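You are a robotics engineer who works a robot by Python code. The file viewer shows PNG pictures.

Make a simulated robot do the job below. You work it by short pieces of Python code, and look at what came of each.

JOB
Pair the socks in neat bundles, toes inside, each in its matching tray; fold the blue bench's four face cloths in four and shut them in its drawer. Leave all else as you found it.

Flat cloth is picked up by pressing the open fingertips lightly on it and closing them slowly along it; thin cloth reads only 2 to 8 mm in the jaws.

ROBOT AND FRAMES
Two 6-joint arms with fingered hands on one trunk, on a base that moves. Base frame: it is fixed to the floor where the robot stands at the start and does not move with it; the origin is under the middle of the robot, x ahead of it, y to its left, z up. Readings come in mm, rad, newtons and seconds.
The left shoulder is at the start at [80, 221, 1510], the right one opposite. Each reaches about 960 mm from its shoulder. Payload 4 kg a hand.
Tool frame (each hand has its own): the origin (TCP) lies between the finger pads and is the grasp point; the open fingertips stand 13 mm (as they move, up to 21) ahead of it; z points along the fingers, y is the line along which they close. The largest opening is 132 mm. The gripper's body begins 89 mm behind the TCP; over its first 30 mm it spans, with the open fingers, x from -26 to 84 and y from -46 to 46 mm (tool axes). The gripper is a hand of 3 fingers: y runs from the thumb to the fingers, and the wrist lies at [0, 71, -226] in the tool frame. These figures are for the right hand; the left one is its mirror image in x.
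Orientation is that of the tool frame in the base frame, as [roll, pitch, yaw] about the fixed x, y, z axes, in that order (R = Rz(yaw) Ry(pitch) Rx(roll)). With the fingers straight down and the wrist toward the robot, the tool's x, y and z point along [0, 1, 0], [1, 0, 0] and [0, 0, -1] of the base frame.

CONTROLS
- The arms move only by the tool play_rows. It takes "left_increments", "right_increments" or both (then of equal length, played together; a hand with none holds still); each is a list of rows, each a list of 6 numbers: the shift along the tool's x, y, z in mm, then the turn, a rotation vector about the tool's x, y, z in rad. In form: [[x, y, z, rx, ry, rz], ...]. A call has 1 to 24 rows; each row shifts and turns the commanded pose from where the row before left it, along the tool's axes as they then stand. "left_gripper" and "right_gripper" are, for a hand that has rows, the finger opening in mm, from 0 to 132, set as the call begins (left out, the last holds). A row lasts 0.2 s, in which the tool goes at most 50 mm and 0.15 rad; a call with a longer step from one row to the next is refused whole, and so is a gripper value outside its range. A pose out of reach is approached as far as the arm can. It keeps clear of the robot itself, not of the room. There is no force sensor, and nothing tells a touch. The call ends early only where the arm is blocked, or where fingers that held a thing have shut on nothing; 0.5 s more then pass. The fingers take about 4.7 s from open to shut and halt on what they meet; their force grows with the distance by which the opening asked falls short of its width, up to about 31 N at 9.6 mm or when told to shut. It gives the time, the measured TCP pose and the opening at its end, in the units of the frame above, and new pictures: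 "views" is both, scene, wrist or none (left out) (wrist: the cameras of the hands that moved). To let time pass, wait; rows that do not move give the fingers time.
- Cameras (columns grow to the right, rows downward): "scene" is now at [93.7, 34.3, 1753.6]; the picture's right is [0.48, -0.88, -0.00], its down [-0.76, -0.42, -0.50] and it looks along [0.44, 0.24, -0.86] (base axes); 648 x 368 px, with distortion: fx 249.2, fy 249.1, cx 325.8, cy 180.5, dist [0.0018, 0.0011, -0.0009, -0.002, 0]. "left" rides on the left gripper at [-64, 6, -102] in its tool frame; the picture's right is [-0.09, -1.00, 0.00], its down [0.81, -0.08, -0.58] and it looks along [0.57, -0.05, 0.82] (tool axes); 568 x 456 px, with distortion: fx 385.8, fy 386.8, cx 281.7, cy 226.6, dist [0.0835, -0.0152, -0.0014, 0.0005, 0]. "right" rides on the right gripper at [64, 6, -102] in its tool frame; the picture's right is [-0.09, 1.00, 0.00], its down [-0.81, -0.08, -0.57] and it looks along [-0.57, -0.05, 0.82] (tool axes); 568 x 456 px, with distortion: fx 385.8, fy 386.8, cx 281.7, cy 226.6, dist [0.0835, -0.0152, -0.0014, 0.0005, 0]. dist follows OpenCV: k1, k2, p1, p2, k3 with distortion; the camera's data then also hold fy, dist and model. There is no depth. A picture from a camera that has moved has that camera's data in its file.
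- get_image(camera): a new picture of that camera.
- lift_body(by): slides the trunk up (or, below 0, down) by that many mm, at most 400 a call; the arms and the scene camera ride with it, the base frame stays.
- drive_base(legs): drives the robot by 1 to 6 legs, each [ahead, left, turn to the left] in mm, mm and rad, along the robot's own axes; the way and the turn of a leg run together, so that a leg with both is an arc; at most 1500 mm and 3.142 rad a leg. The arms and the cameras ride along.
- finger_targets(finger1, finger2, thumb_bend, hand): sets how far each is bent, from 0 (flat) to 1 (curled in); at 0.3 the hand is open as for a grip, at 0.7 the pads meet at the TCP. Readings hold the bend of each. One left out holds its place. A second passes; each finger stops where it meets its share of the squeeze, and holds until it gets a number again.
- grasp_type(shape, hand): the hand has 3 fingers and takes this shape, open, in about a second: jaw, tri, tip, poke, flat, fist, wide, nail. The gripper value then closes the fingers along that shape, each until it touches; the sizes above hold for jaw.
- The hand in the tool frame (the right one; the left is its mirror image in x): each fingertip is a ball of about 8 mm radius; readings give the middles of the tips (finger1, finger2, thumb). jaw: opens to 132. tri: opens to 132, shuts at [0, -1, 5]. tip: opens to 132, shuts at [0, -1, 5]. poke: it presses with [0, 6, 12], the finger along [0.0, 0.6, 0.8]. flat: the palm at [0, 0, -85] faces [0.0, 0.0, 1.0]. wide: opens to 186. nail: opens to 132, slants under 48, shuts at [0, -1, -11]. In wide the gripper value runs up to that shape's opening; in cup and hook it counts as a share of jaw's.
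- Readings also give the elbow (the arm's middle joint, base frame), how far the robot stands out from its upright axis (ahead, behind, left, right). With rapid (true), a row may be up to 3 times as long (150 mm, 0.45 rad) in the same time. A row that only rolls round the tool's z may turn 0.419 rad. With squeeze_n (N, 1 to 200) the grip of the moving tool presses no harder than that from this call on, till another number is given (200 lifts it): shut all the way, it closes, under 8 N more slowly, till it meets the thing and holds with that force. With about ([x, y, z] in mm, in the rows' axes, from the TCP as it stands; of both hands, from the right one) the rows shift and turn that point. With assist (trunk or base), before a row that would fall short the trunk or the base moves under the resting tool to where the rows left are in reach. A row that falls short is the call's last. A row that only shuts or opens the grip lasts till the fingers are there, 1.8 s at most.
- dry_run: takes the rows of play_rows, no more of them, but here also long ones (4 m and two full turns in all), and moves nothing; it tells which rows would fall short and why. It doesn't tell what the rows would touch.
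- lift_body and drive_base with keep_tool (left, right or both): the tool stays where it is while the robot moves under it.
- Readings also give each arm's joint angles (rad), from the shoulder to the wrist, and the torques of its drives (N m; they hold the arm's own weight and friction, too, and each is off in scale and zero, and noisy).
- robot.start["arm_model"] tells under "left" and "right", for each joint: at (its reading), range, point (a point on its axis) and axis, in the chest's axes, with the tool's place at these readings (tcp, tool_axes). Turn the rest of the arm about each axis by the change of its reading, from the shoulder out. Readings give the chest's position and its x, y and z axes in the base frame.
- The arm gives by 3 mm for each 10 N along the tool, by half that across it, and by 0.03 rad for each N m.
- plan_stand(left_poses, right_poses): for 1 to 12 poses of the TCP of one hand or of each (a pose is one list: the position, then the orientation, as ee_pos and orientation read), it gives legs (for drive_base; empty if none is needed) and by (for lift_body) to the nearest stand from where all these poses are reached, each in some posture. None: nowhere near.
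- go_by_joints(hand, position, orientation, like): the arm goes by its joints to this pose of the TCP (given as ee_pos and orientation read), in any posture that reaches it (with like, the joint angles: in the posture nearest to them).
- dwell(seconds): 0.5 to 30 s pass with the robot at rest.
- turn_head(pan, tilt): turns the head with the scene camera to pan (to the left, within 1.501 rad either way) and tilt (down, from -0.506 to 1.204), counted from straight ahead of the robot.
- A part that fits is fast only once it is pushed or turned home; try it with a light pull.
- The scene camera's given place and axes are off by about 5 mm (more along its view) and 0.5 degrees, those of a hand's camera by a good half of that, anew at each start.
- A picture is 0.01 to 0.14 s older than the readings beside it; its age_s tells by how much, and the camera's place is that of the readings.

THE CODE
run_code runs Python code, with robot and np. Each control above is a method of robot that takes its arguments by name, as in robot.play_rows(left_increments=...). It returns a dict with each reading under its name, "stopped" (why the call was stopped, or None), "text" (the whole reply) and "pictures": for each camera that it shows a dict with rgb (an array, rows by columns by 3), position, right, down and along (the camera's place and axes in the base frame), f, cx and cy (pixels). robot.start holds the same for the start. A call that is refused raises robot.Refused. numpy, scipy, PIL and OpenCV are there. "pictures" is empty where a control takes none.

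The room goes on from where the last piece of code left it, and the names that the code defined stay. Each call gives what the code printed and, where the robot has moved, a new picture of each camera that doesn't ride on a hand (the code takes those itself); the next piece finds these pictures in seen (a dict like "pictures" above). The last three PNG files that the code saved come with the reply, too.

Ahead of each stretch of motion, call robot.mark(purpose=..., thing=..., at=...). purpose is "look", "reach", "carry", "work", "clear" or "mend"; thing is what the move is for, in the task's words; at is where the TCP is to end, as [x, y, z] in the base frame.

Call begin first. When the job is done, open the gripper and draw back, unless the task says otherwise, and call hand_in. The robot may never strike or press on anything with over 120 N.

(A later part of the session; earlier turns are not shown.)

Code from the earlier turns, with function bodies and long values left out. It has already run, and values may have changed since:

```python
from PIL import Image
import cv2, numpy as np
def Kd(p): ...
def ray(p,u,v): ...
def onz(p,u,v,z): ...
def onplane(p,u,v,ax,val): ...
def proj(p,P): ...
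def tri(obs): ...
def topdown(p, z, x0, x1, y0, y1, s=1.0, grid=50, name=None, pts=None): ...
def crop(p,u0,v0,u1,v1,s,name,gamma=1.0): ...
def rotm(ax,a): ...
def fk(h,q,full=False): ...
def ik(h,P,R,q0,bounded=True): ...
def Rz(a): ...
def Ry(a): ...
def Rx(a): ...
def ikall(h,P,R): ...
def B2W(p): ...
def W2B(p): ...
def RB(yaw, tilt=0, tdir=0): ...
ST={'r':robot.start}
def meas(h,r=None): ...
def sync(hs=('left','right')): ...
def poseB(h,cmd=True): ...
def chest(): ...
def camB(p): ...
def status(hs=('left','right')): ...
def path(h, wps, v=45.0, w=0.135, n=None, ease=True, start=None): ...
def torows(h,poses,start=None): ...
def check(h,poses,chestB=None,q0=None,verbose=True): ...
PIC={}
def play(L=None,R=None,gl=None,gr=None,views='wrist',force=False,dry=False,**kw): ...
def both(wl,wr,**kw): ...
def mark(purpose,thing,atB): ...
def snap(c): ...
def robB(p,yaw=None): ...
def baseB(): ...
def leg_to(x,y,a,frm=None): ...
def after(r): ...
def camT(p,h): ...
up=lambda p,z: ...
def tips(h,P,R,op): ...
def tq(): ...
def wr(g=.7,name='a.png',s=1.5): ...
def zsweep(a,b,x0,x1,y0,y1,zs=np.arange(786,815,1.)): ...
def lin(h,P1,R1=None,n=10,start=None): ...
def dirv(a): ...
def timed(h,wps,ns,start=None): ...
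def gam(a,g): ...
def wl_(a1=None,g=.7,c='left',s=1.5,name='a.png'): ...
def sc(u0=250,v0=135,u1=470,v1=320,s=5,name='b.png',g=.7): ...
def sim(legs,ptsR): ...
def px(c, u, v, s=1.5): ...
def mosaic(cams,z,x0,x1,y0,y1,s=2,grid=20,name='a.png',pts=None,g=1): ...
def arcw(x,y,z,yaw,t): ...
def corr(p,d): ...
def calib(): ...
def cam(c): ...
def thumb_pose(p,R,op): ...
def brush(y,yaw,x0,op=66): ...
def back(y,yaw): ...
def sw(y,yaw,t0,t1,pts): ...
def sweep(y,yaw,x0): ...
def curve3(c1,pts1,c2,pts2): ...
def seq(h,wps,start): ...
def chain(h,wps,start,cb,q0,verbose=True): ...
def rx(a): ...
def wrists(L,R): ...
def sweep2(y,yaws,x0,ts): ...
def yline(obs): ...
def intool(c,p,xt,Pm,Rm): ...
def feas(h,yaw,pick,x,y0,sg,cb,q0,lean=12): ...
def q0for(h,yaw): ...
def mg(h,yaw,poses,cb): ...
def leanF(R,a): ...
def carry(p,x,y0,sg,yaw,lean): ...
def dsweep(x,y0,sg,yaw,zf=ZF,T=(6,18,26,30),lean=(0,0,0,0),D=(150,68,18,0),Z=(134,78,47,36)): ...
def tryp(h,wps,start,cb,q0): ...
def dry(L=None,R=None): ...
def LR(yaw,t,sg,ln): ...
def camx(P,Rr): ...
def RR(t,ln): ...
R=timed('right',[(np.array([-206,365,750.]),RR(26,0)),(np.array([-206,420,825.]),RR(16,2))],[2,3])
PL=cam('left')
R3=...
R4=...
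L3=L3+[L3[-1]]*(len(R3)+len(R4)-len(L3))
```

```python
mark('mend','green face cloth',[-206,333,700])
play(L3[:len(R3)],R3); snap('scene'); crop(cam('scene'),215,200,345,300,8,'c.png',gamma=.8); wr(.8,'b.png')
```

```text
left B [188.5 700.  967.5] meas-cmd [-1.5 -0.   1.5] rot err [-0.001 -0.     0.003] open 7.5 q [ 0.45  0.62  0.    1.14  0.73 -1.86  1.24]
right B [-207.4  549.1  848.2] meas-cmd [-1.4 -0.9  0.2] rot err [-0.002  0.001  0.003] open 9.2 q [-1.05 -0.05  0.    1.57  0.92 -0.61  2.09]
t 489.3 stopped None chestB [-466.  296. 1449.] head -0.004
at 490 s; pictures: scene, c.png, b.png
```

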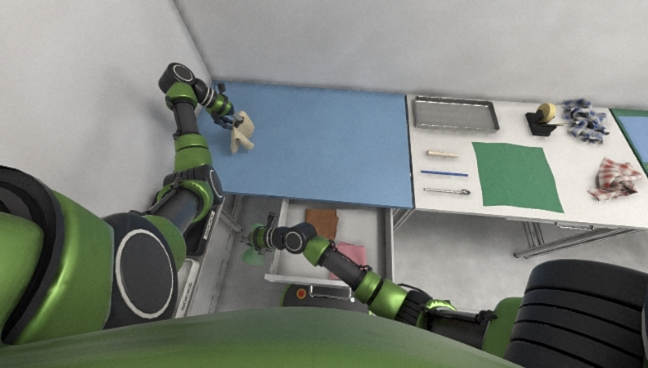

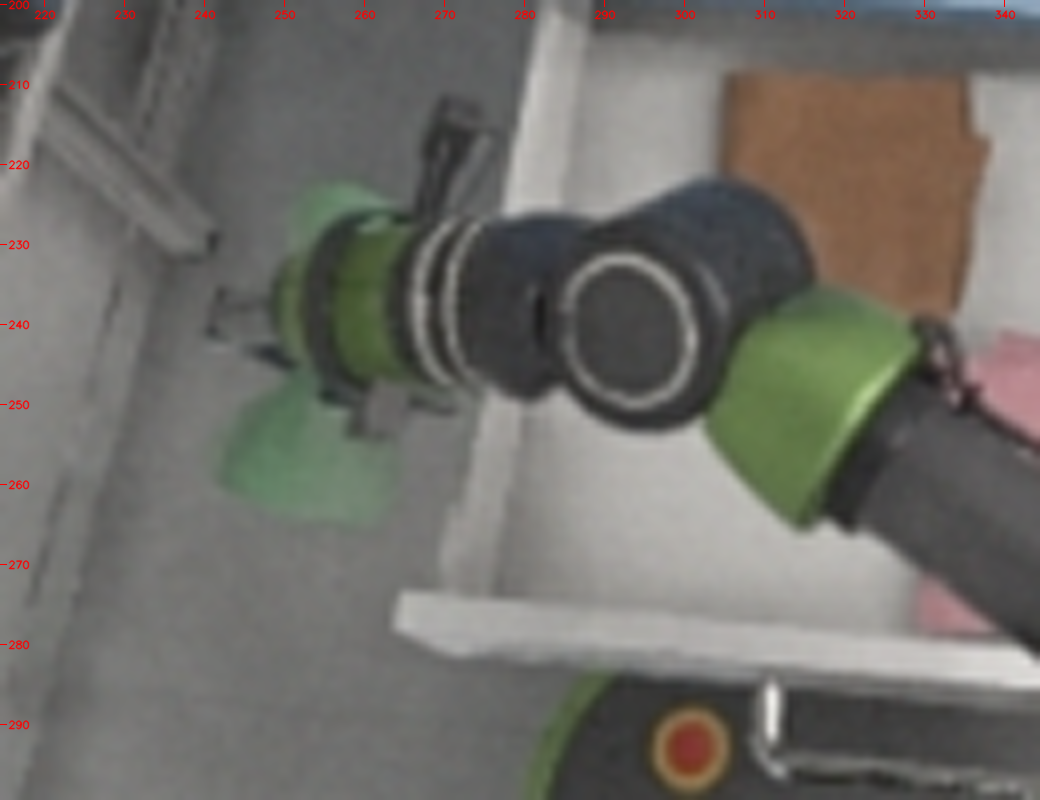

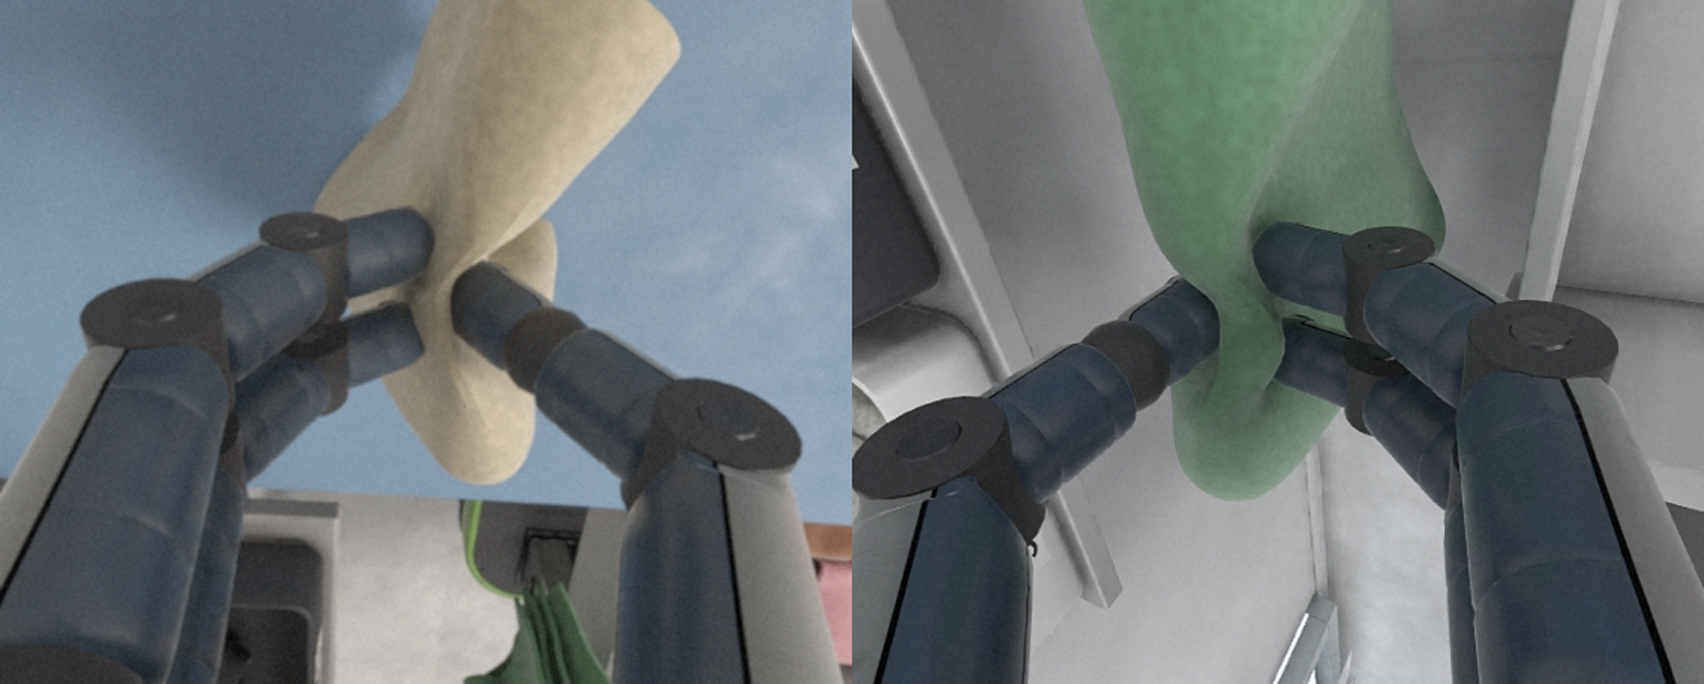

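```python
play(R=R4); snap('left'); snap('scene'); wr(.8,'a.png'); crop(cam('scene'),265,215,345,290,12,'c.png',gamma=.8)
```

```text
right B [-207.4  332.   700.1] meas-cmd [-1.4 -1.   0.1] rot err [ 0.002 -0.006 -0.001] open 9.2 q [-0.38 -0.26  0.    1.2   1.57 -1.12  0.98]
t 492.6 stopped None chestB [-467.  295. 1449.] head -0.004
at 493 s; pictures: scene, a.png, c.png
```

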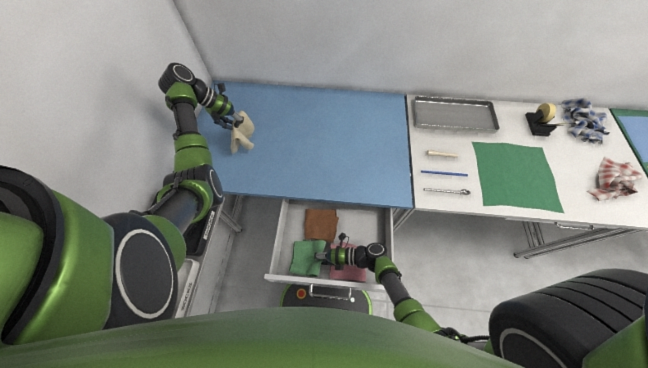

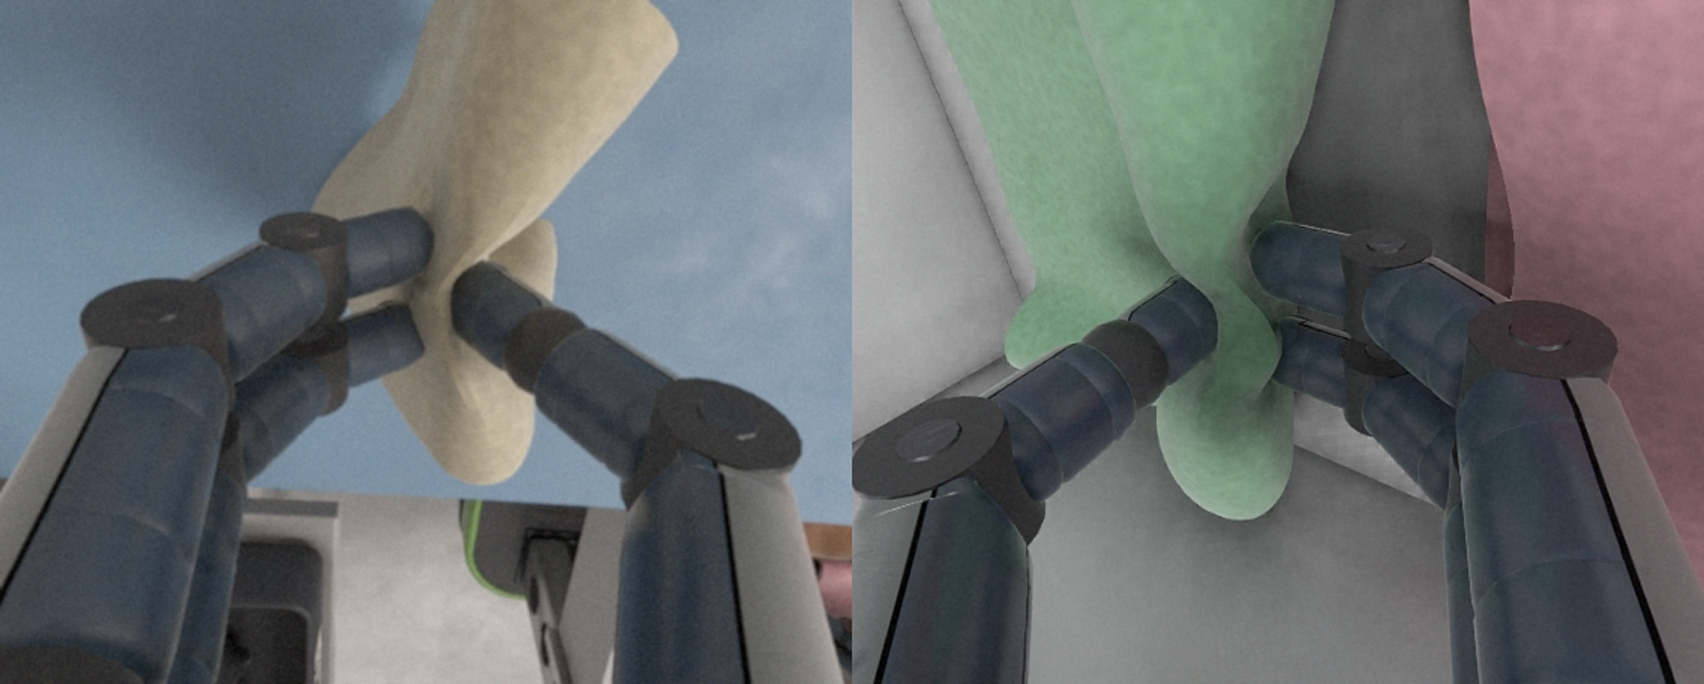

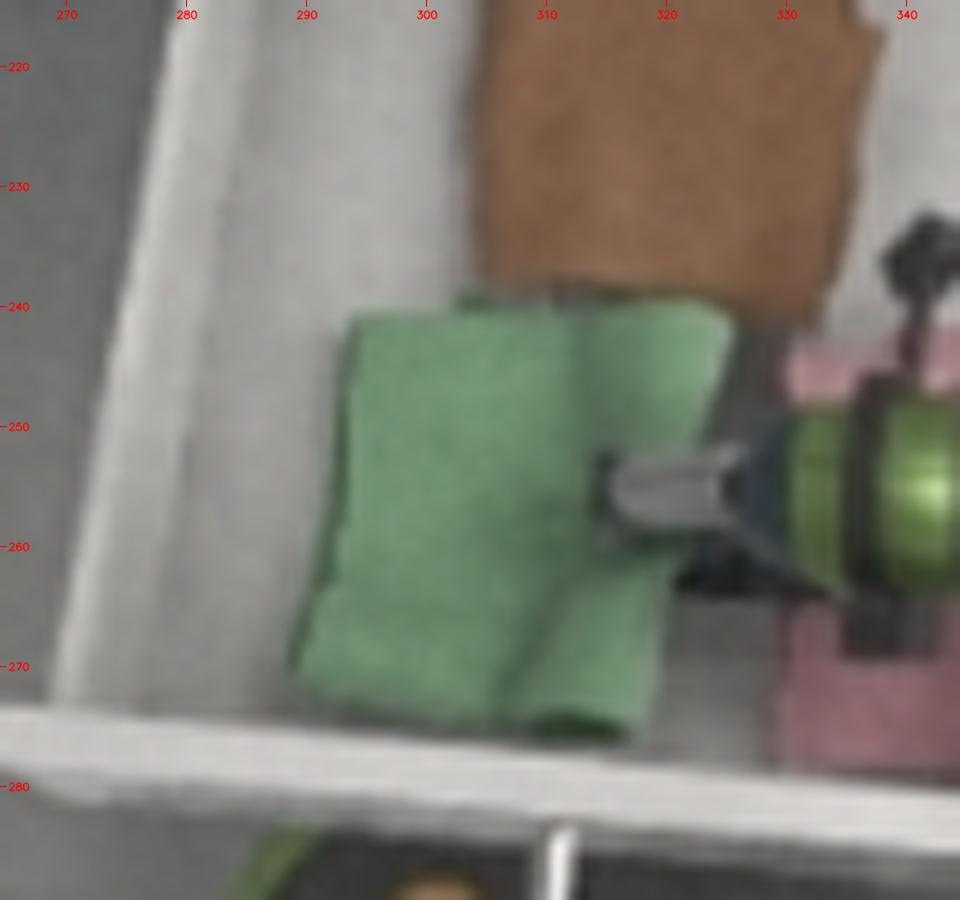

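```python
mark('clear','green face cloth',[-165,360,800])
P,Rr=poseB('right')
R=timed('right',[(P,Rr),(P+[0,-5,14],RR(33,0)),(np.array([-190,345,760.]),RR(16,0)),(np.array([-160,365,800.]),RR(0,0))],[3,2,2,2])
if dry(R=R):
    play(R=R,gr=34); PRg=cam('right'); snap('scene'); wl_(None,.8,'right',2); crop(cam('scene'),270,195,380,290,10,'c.png',gamma=.75)
```

```text
right B [-161.3  364.1  800.5] meas-cmd [-1.3 -0.9  0.5] rot err [ 0.004 -0.    -0.002] open 34.0 q [-0.77 -0.17  0.    1.71  0.55 -1.08  2.19]
t 495.7 stopped None chestB [-466.  296. 1449.] head -0.004
at 497 s; pictures: scene, a.png, c.png
```

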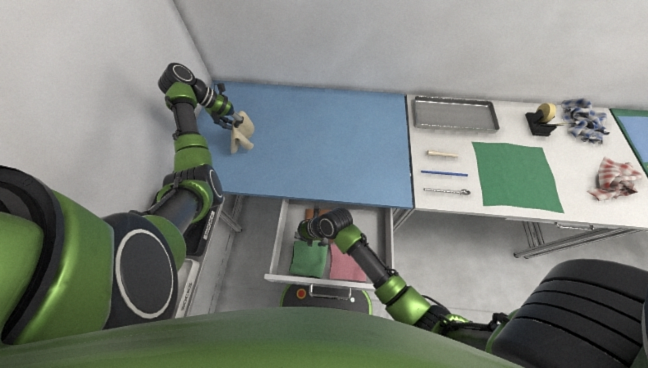

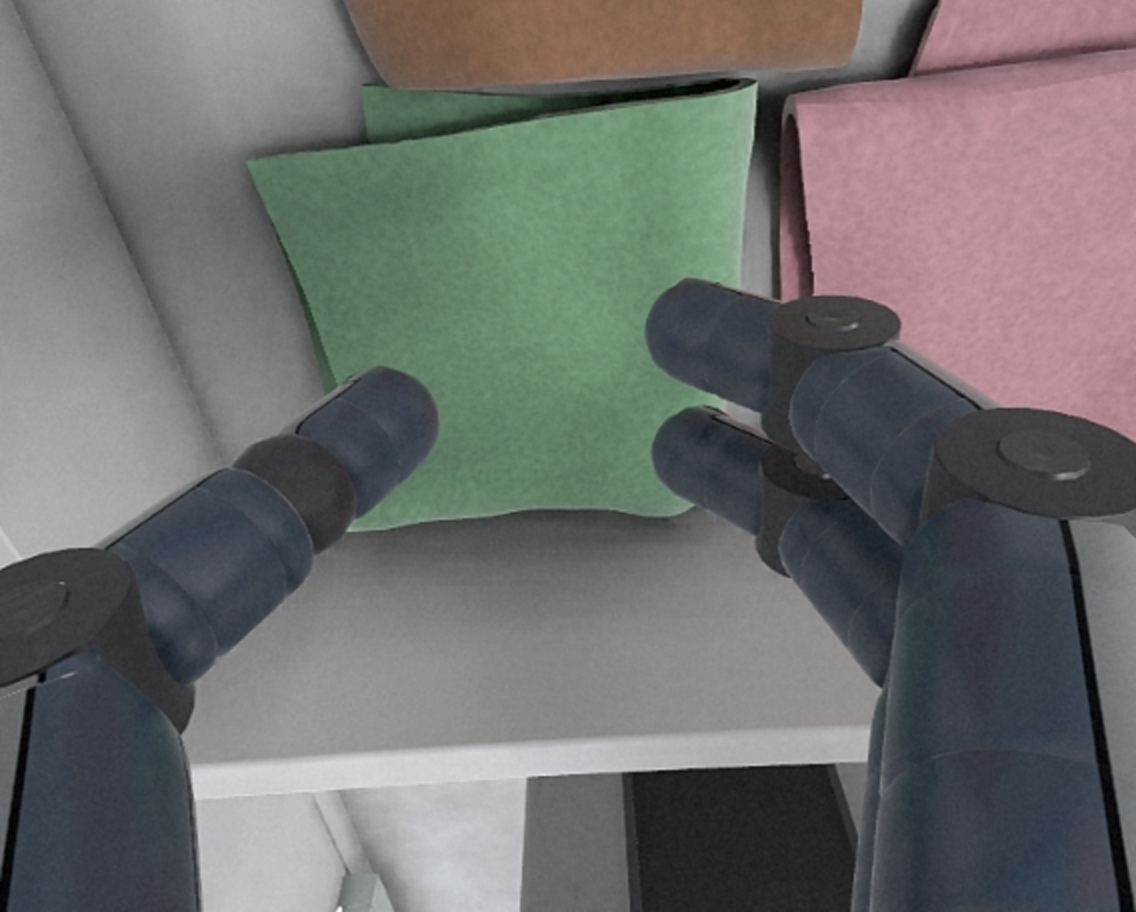

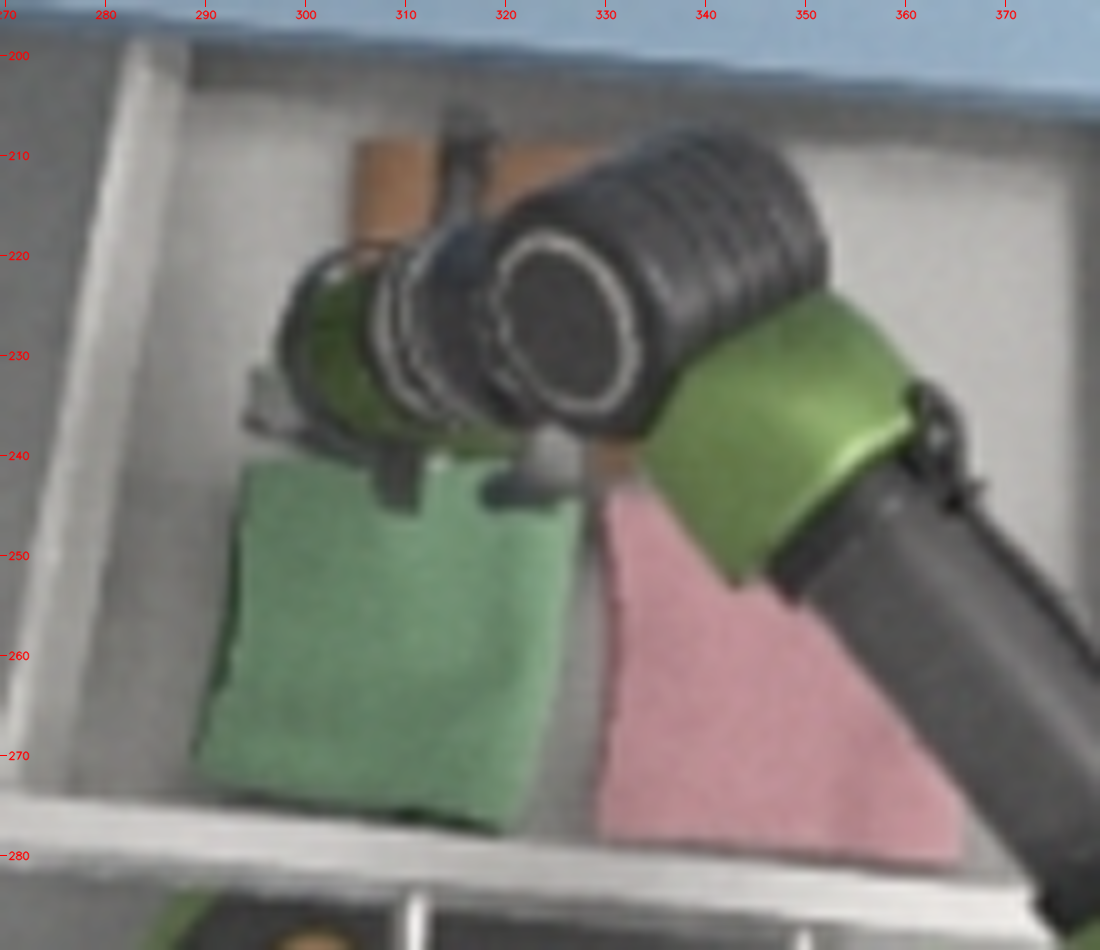

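```python
g=lambda u,v,z: np.round(onz(PRg,(u+.5)/2-.5,(v+.5)/2-.5,z))
print('green lower far',g(363,86,670),'upper far',g(247,162,676),'fold far',g(755,82,678),'near',g(350,530,690),g(690,510,690))
mark('mend','pink face cloth',[-195,285,760])
R=path('right',[(np.array([-190,300,765.]),RR(0,0))])
if dry(R=R):
    play(R=R,gr=38); PRp2=cam('right'); snap('scene'); wl_(None,.8,'right',2)
```

```text
green lower far [-132.  413.  670.] upper far [-148.  448.  676.] fold far [-139.  309.  678.] near [-270.  447.  690.] [-272.  326.  690.]
right B [-191.2  299.6  765.7] meas-cmd [-1.2 -0.4  0.7] rot err [ 0.006 -0.    -0.002] open 37.7 q [-0.67 -0.32  0.    1.74  0.63 -1.03  2.01]
t 497.5 stopped None chestB [-467.  295. 1449.] head -0.004
at 498 s; pictures: scene, a.png
```

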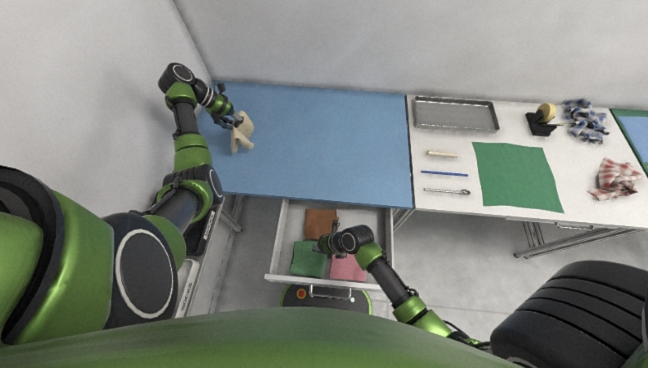

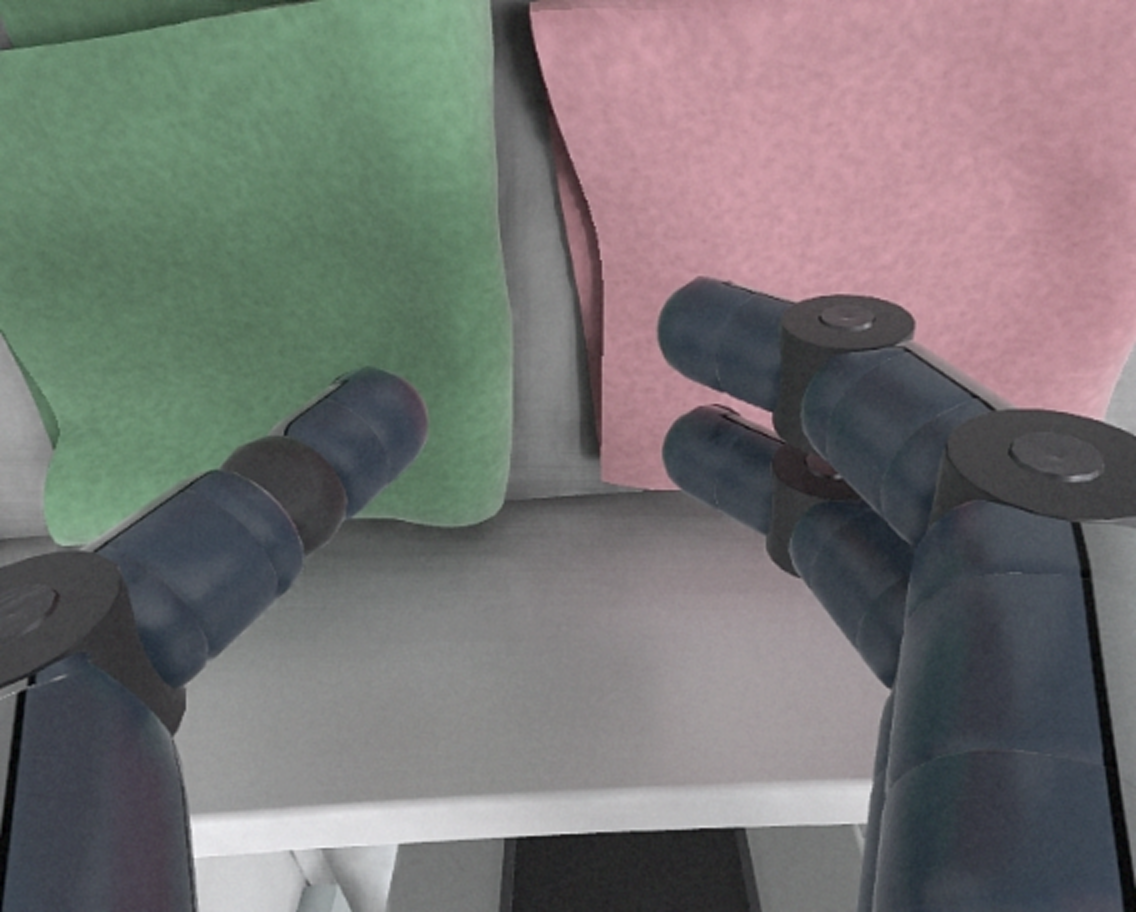

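```python
g2=lambda u,v,z: np.round(onz(PRp2,(u+.5)/2-.5,(v+.5)/2-.5,z))
print('pink end',[g2(*p,675) for p in [(531,8),(552,120),(575,230),(598,250),(601,480)]],'green fold',[g2(*p,676) for p in [(492,20),(497,200),(512,400)]])
RP=RR(-17,0); op=60
w1=thumb_pose([-170,289,705],RP,op); w2=thumb_pose([-170,289,679],RP,op)
print([np.round(t) for t in tips('right',w2[0],RP,op)])
mark('mend','pink face cloth',w2[0])
R=timed('right',[w1,w2],[3,3])
if dry(R=R):
    play(R=R,gr=op); snap('scene'); wl_(None,.8,'right',2); print(ST['r']['right_fingertips'])
```

```text
pink end [array([-145.,  299.,  675.]), array([-167.,  297.,  675.]), array([-192.,  294.,  675.]), array([-198.,  288.,  675.]), array([-271.,  292.,  675.])] green fold [array([-146.,  308.,  676.]), array([-183.,  312.,  676.]), array([-239.,  316.,  676.])]
[array([-158.,  215.,  701.]), array([-182.,  215.,  701.]), array([-170.,  289.,  679.])]
right B [-171.2  252.2  695.6] meas-cmd [-1.2 -0.7  1.4] rot err [ 0.002 -0.    -0.002] open 58.5 q [-0.69 -0.19  0.    1.45  0.36 -1.02  2.1 ]
t 499.5 stopped None chestB [-467.  295. 1449.] head -0.004
[[12.4, 36.7, 4.9], [-11.9, 38.0, 4.7], [-0.4, -39.2, 3.8]]
at 500 s; pictures: scene, a.png
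```

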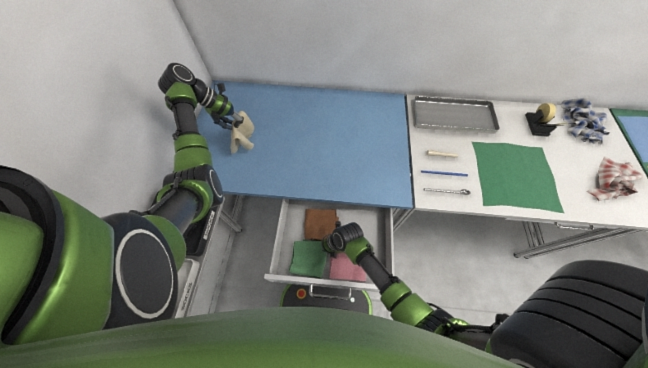

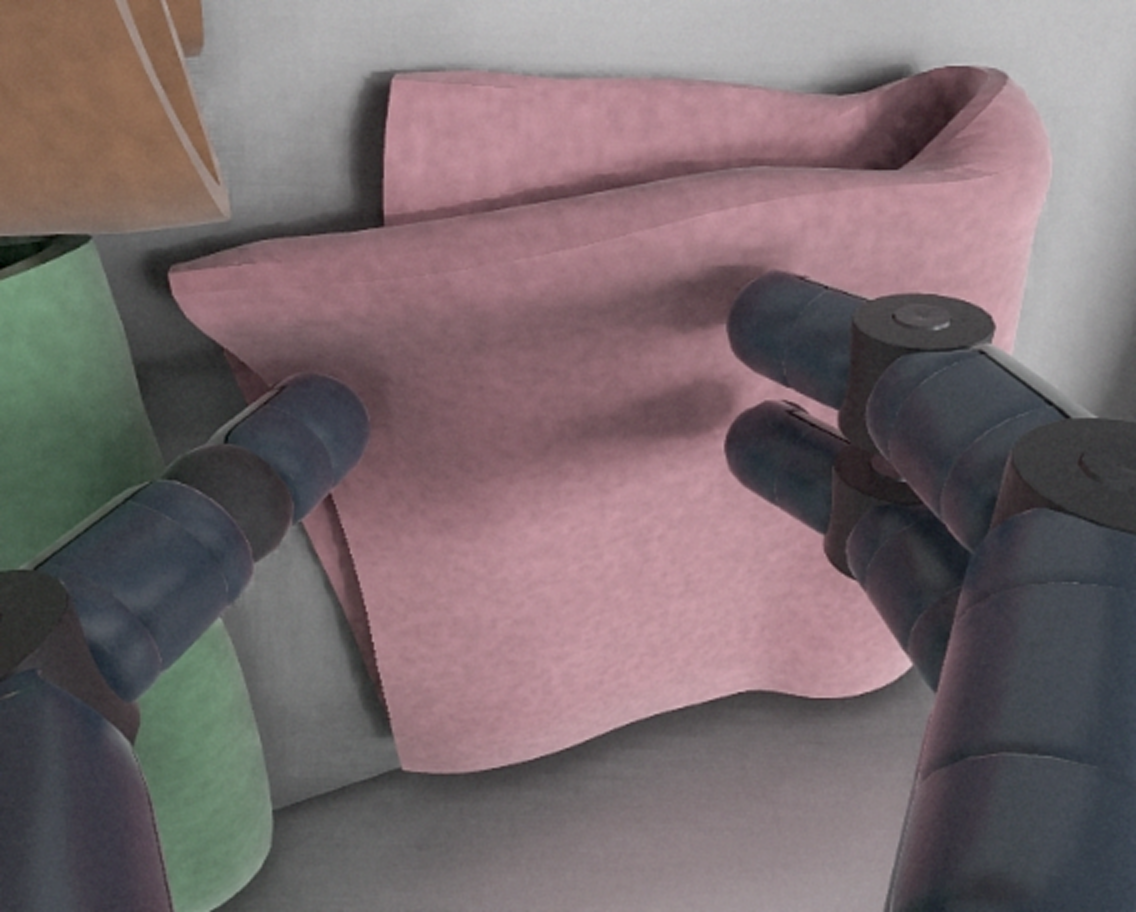

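```python
C0=cam('right'); print('before lower',np.round(onz(C0,196,36,670)),'upper',np.round(onz(C0,84,134,678)),'fold',np.round(onz(C0,525,80,685)))
w3=thumb_pose([-167,267,679],RP,op)
play(R=timed('right',[w3],[4])); snap('scene'); wl_(None,.8,'right',2); C1=cam('right')
```

```text
before lower [-124.  261.  670.] upper [-143.  298.  678.] fold [-151.  157.  685.]
right B [-168.   231.4  696. ] meas-cmd [-1.   0.5  1.8] rot err [ 0.005 -0.    -0.002] open 60.2 q [-0.62 -0.22  0.    1.47  0.38 -1.04  2.02]
t 500.9 stopped None chestB [-467.  296. 1449.] head -0.004
at 501 s; pictures: scene, a.png
```

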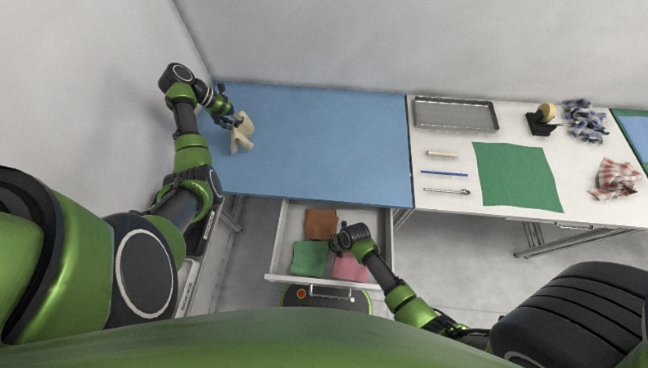

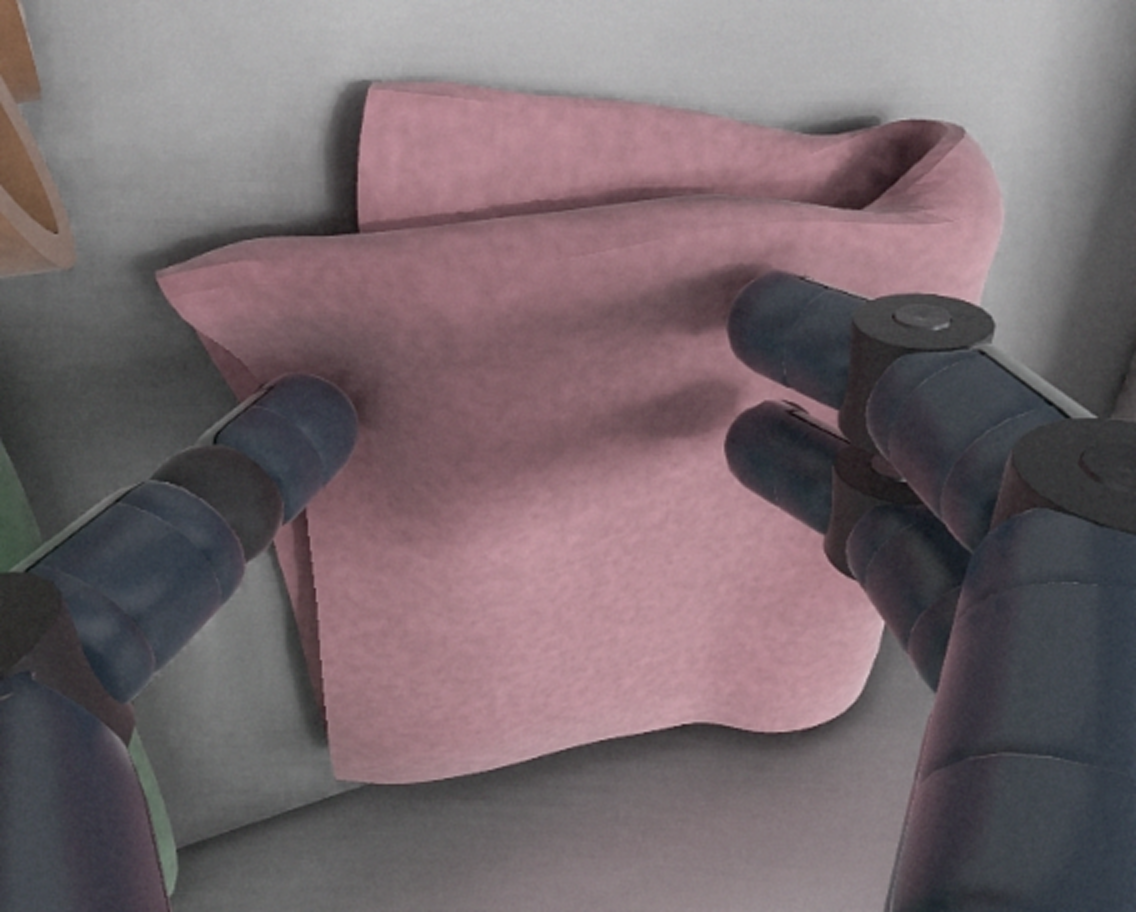

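```python
print('now lower',np.round(onz(C1,184,41,670)),'upper',np.round(onz(C1,78,136,678)),'fold',np.round(onz(C1,500,100,685)),'near',np.round(onz(C1,167,388,675)),np.round(onz(C1,415,360,690)))
RQ=RR(-8,0)
w4=thumb_pose([-167,267,679],RQ,40); print([np.round(t) for t in tips('right',w4[0],RQ,40)])
play(R=timed('right',[w4],[4]),gr=40); a1=PIC['right']['rgb'].copy(); wl_(None,.8,'right',2); print(ST['r']['right_fingertips'])
```

```text
now lower [-122.  244.  670.] upper [-140.  279.  678.] fold [-152.  144.  685.] near [-262.  285.  675.] [-280.  165.  690.]
[array([-155.,  210.,  686.]), array([-179.,  210.,  686.]), array([-167.,  267.,  679.])]
right B [-167.7  237.7  689.6] meas-cmd [-0.7 -1.2  2.6] rot err [-0.002  0.    -0.002] open 23.8 q [-0.52 -0.24  0.    1.46  0.58 -1.    1.83]
t 502.4 stopped None chestB [-467.  295. 1449.] head -0.004
[[11.9, 16.5, 4.3], [-11.6, 18.4, 3.2], [0.4, -13.1, 1.1]]
at 503 s; pictures: scene, a.png
```

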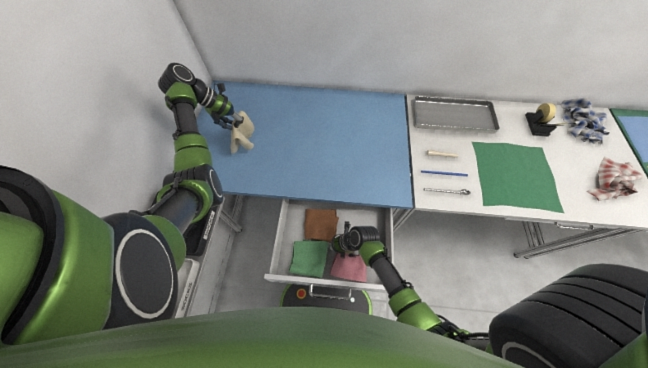

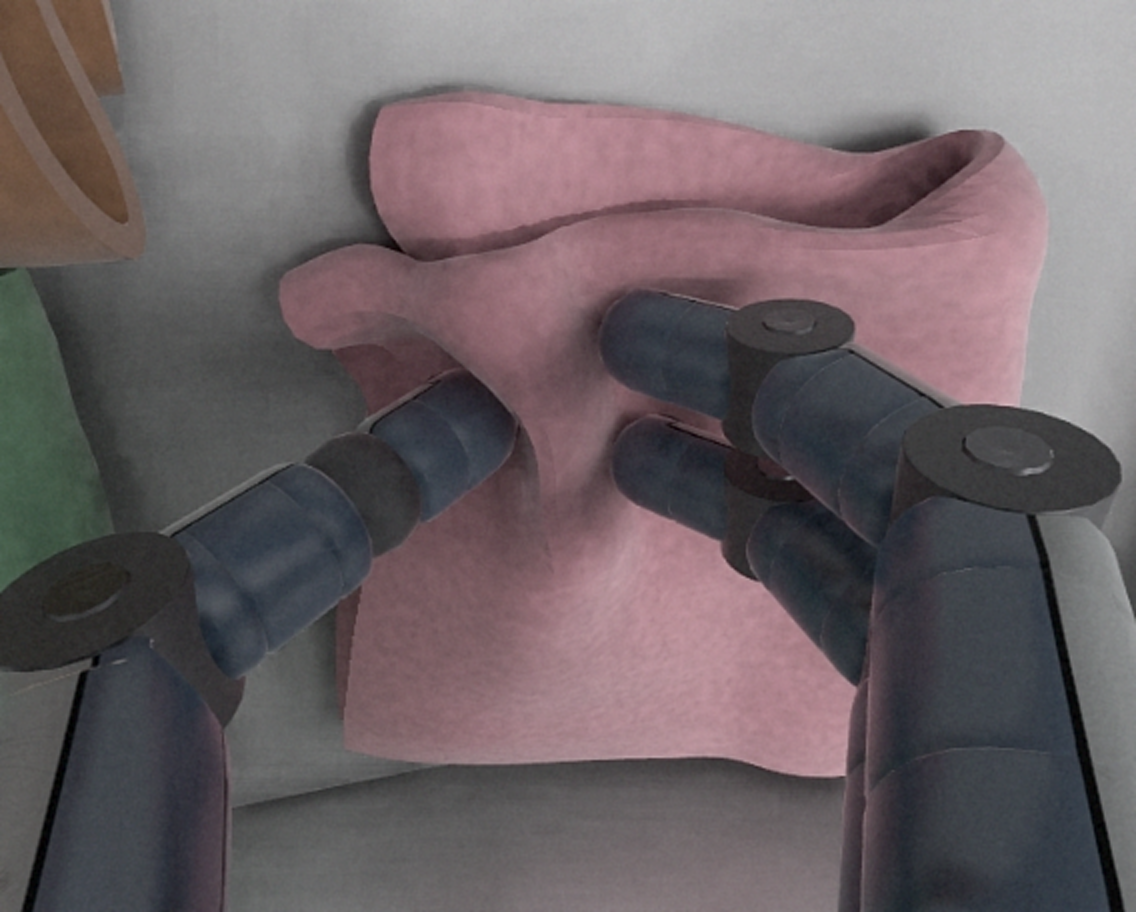

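```python
P,Rr=poseB('right')
play(R=timed('right',[(P+[0,-3,7],Rr),(P+[0,-3,7],Rr)],[2,3]),gr=0); a1=PIC['right']['rgb'].copy()
R=timed('right',[(P+[0,-16,42],RR(-8,0))],[3])
if dry(R=R): play(R=R); snap('scene'); wl_(a1,.8,'right',1.5); crop(cam('scene'),290,195,400,290,10,'c.png',gamma=.75)
```

```text
right B [-168.3  234.4  694.7] meas-cmd [-1.3 -1.4  0.7] rot err [-0.003  0.    -0.002] open 16.3 q [-0.52 -0.26  0.    1.49  0.57 -1.02  1.83]
t 504.1 stopped None chestB [-467.  295. 1449.] head -0.004
right B [-168.7  221.6  730.1] meas-cmd [-1.7 -1.3  1.1] rot err [-0.002  0.    -0.002] open 16.0 q [-0.47 -0.31  0.    1.64  0.55 -1.13  1.85]
t 505.2 stopped None chestB [-467.  295. 1449.] head -0.004
at 505 s; pictures: scene, a.png, c.png
```

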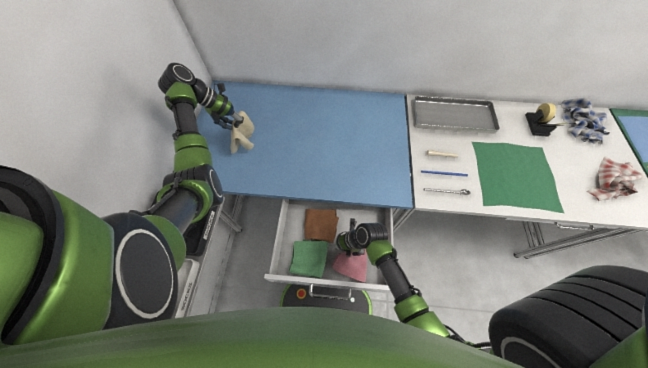

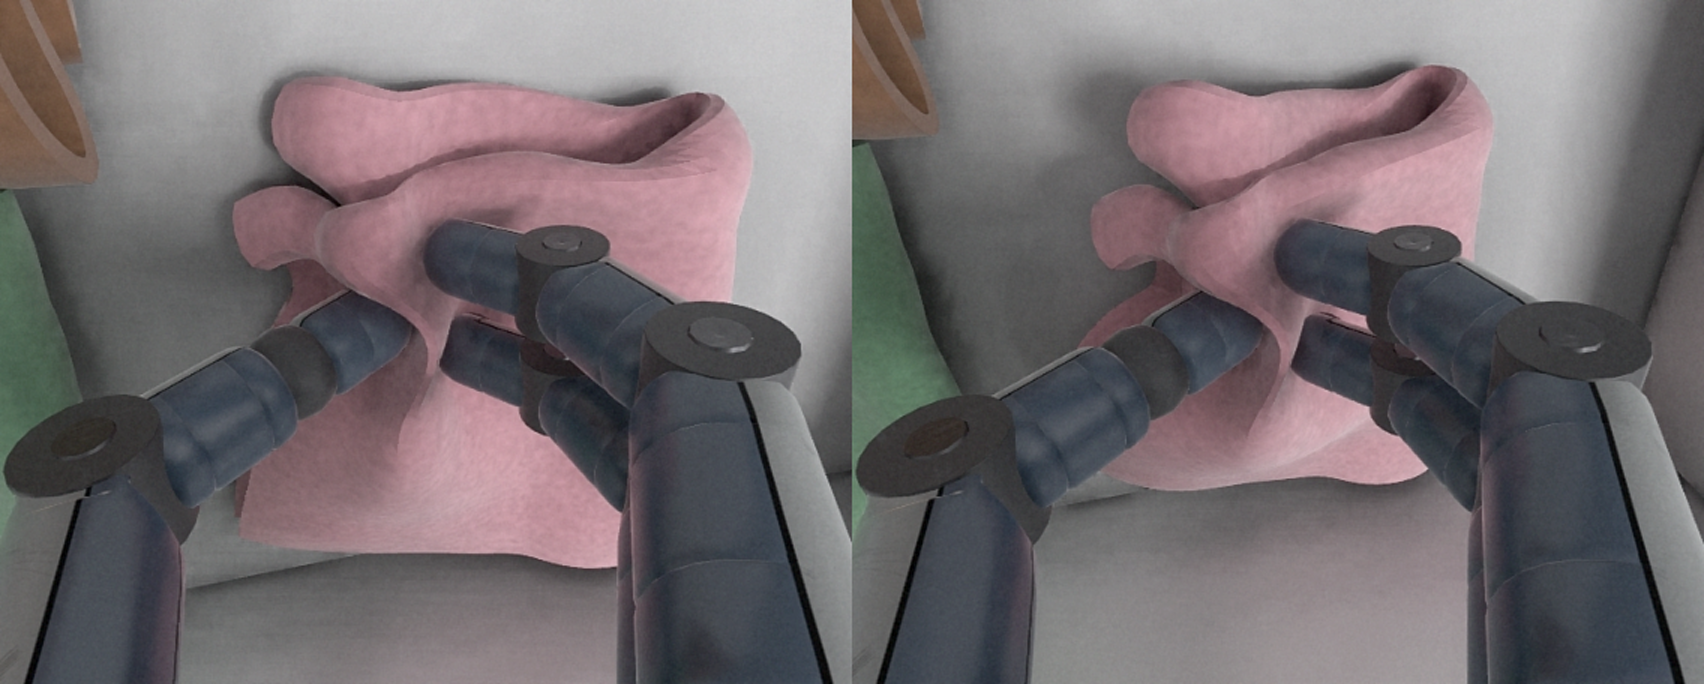

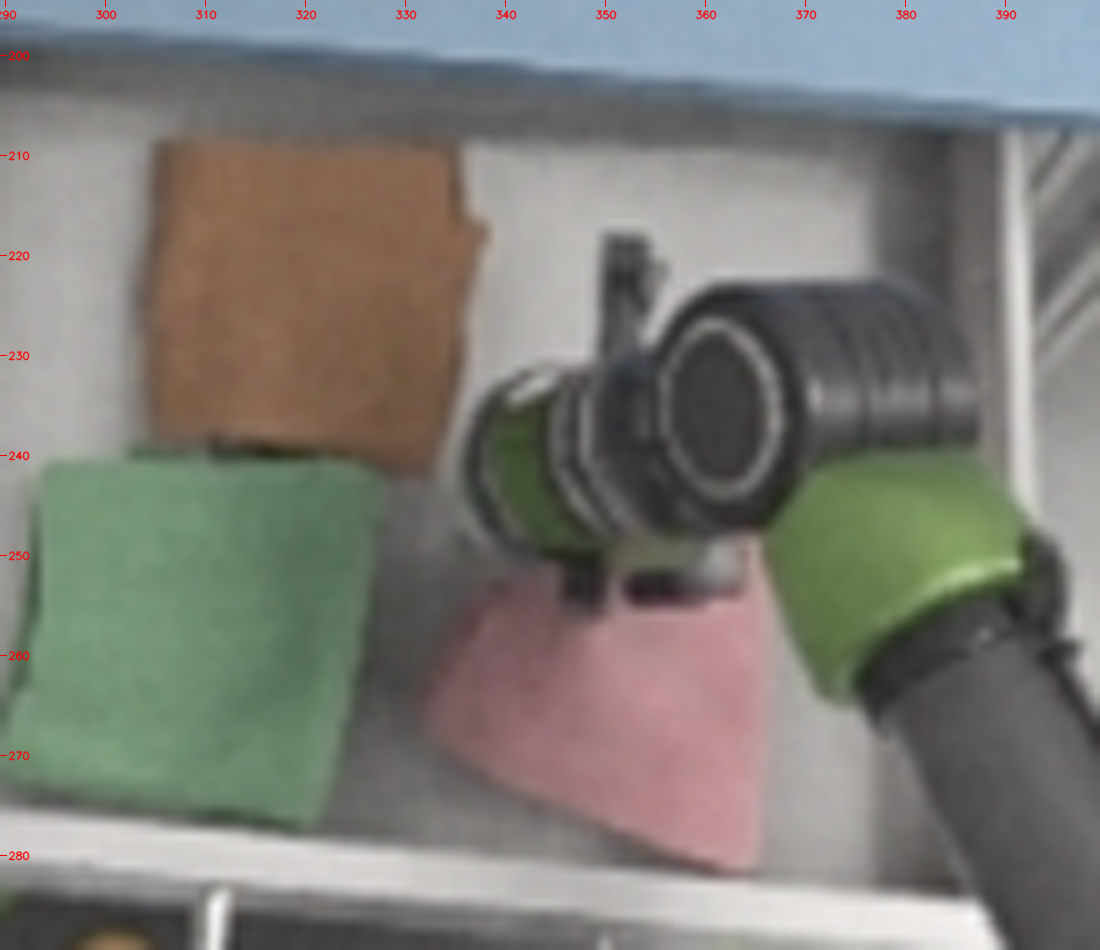

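```python
RQ=RR(-10,0)
P0=np.array([-168,243,686.])
play(R=timed('right',[(P0+[0,-2,12],RQ),(P0,RQ)],[2,2])); a1=PIC['right']['rgb'].copy()
th=poseB('right',False)[0]+poseB('right',False)[1]@np.array(ST['r']['right_fingertips'][2]); print('thumb',np.round(th,1),ST['r']['right_fingertips'])
wl_(None,.8,'right',2)
```

```text
right B [-169.4  242.2  689.4] meas-cmd [-1.4 -0.8  3.4] rot err [ 0.002 -0.002 -0.003] open 16.0 q [-0.57 -0.23  0.    1.46  0.53 -0.99  1.89]
t 506.5 stopped None chestB [-467.  295. 1449.] head -0.004
thumb [-169.   250.5  689.7] [[12.9, 12.0, 2.8], [-12.2, 12.8, 3.5], [0.3, -8.2, -1.7]]
at 507 s; pictures: scene, a.png
```

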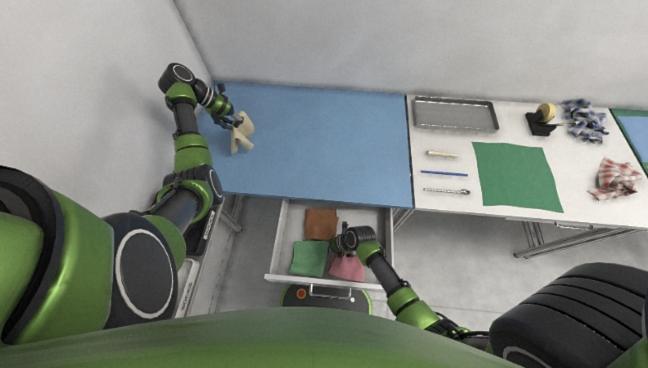

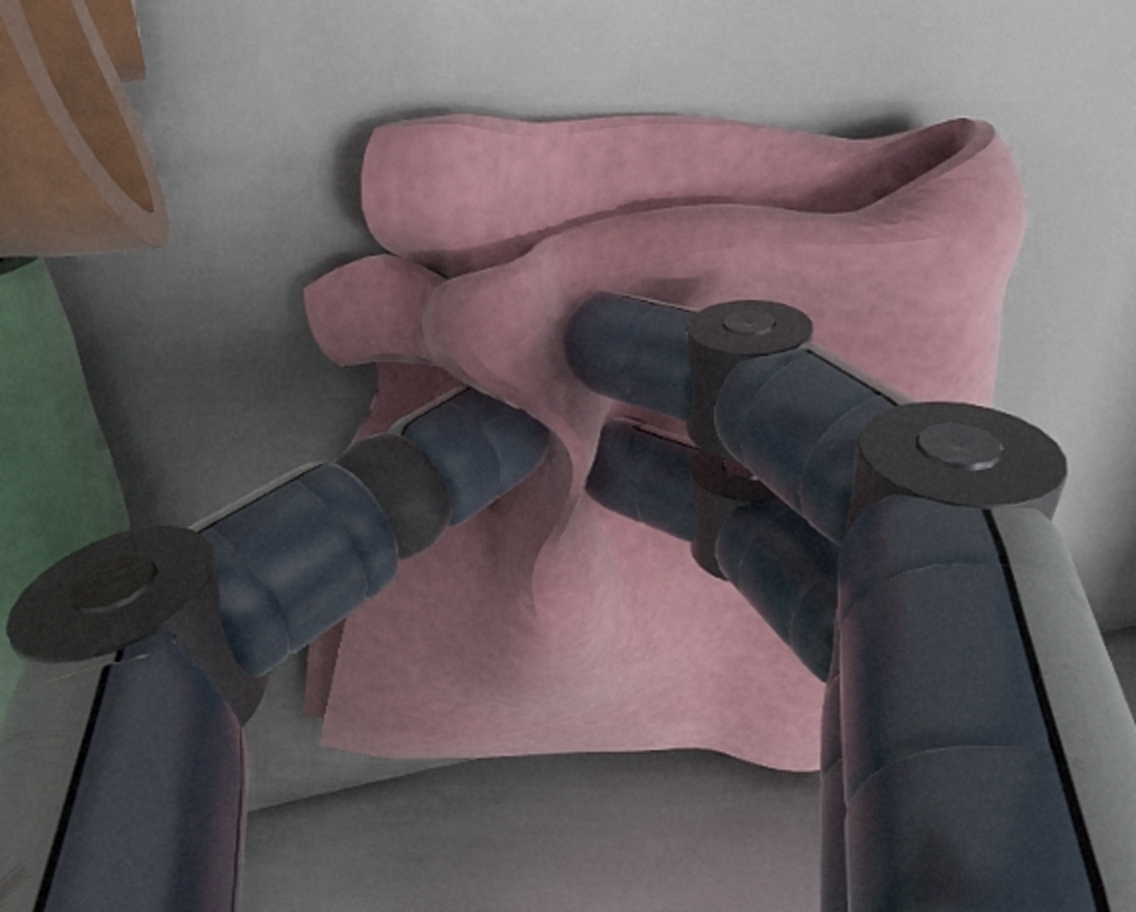

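```python
import inspect
print(status())
```

```text
left B [187.9 700.2 967.6] meas-cmd [-2.1  0.2  1.6] rot err [-0.001 -0.001  0.003] open 7.5 q [ 0.45  0.62  0.    1.13  0.73 -1.86  1.24]
right B [-169.4  242.2  689.4] meas-cmd [-1.4 -0.8  3.4] rot err [ 0.002 -0.002 -0.003] open 16.0 q [-0.57 -0.23  0.    1.46  0.53 -0.99  1.89]
t 506.5 stopped None chestB [-467.  295. 1449.] head -0.004
None
at 507 s; pictures: none, as the robot has not moved
```

```python
snap('left');snap('right'); wr(.7,'a.png'); q=sc(240,170,420,310,6,'b.png')
Image.fromarray(cv2.resize(gam(q['rgb'],.7),None,fx=2,fy=2,interpolation=cv2.INTER_CUBIC)).save('c.png')
```

```text
at 507 s; pictures: a.png, b.png, c.png
```

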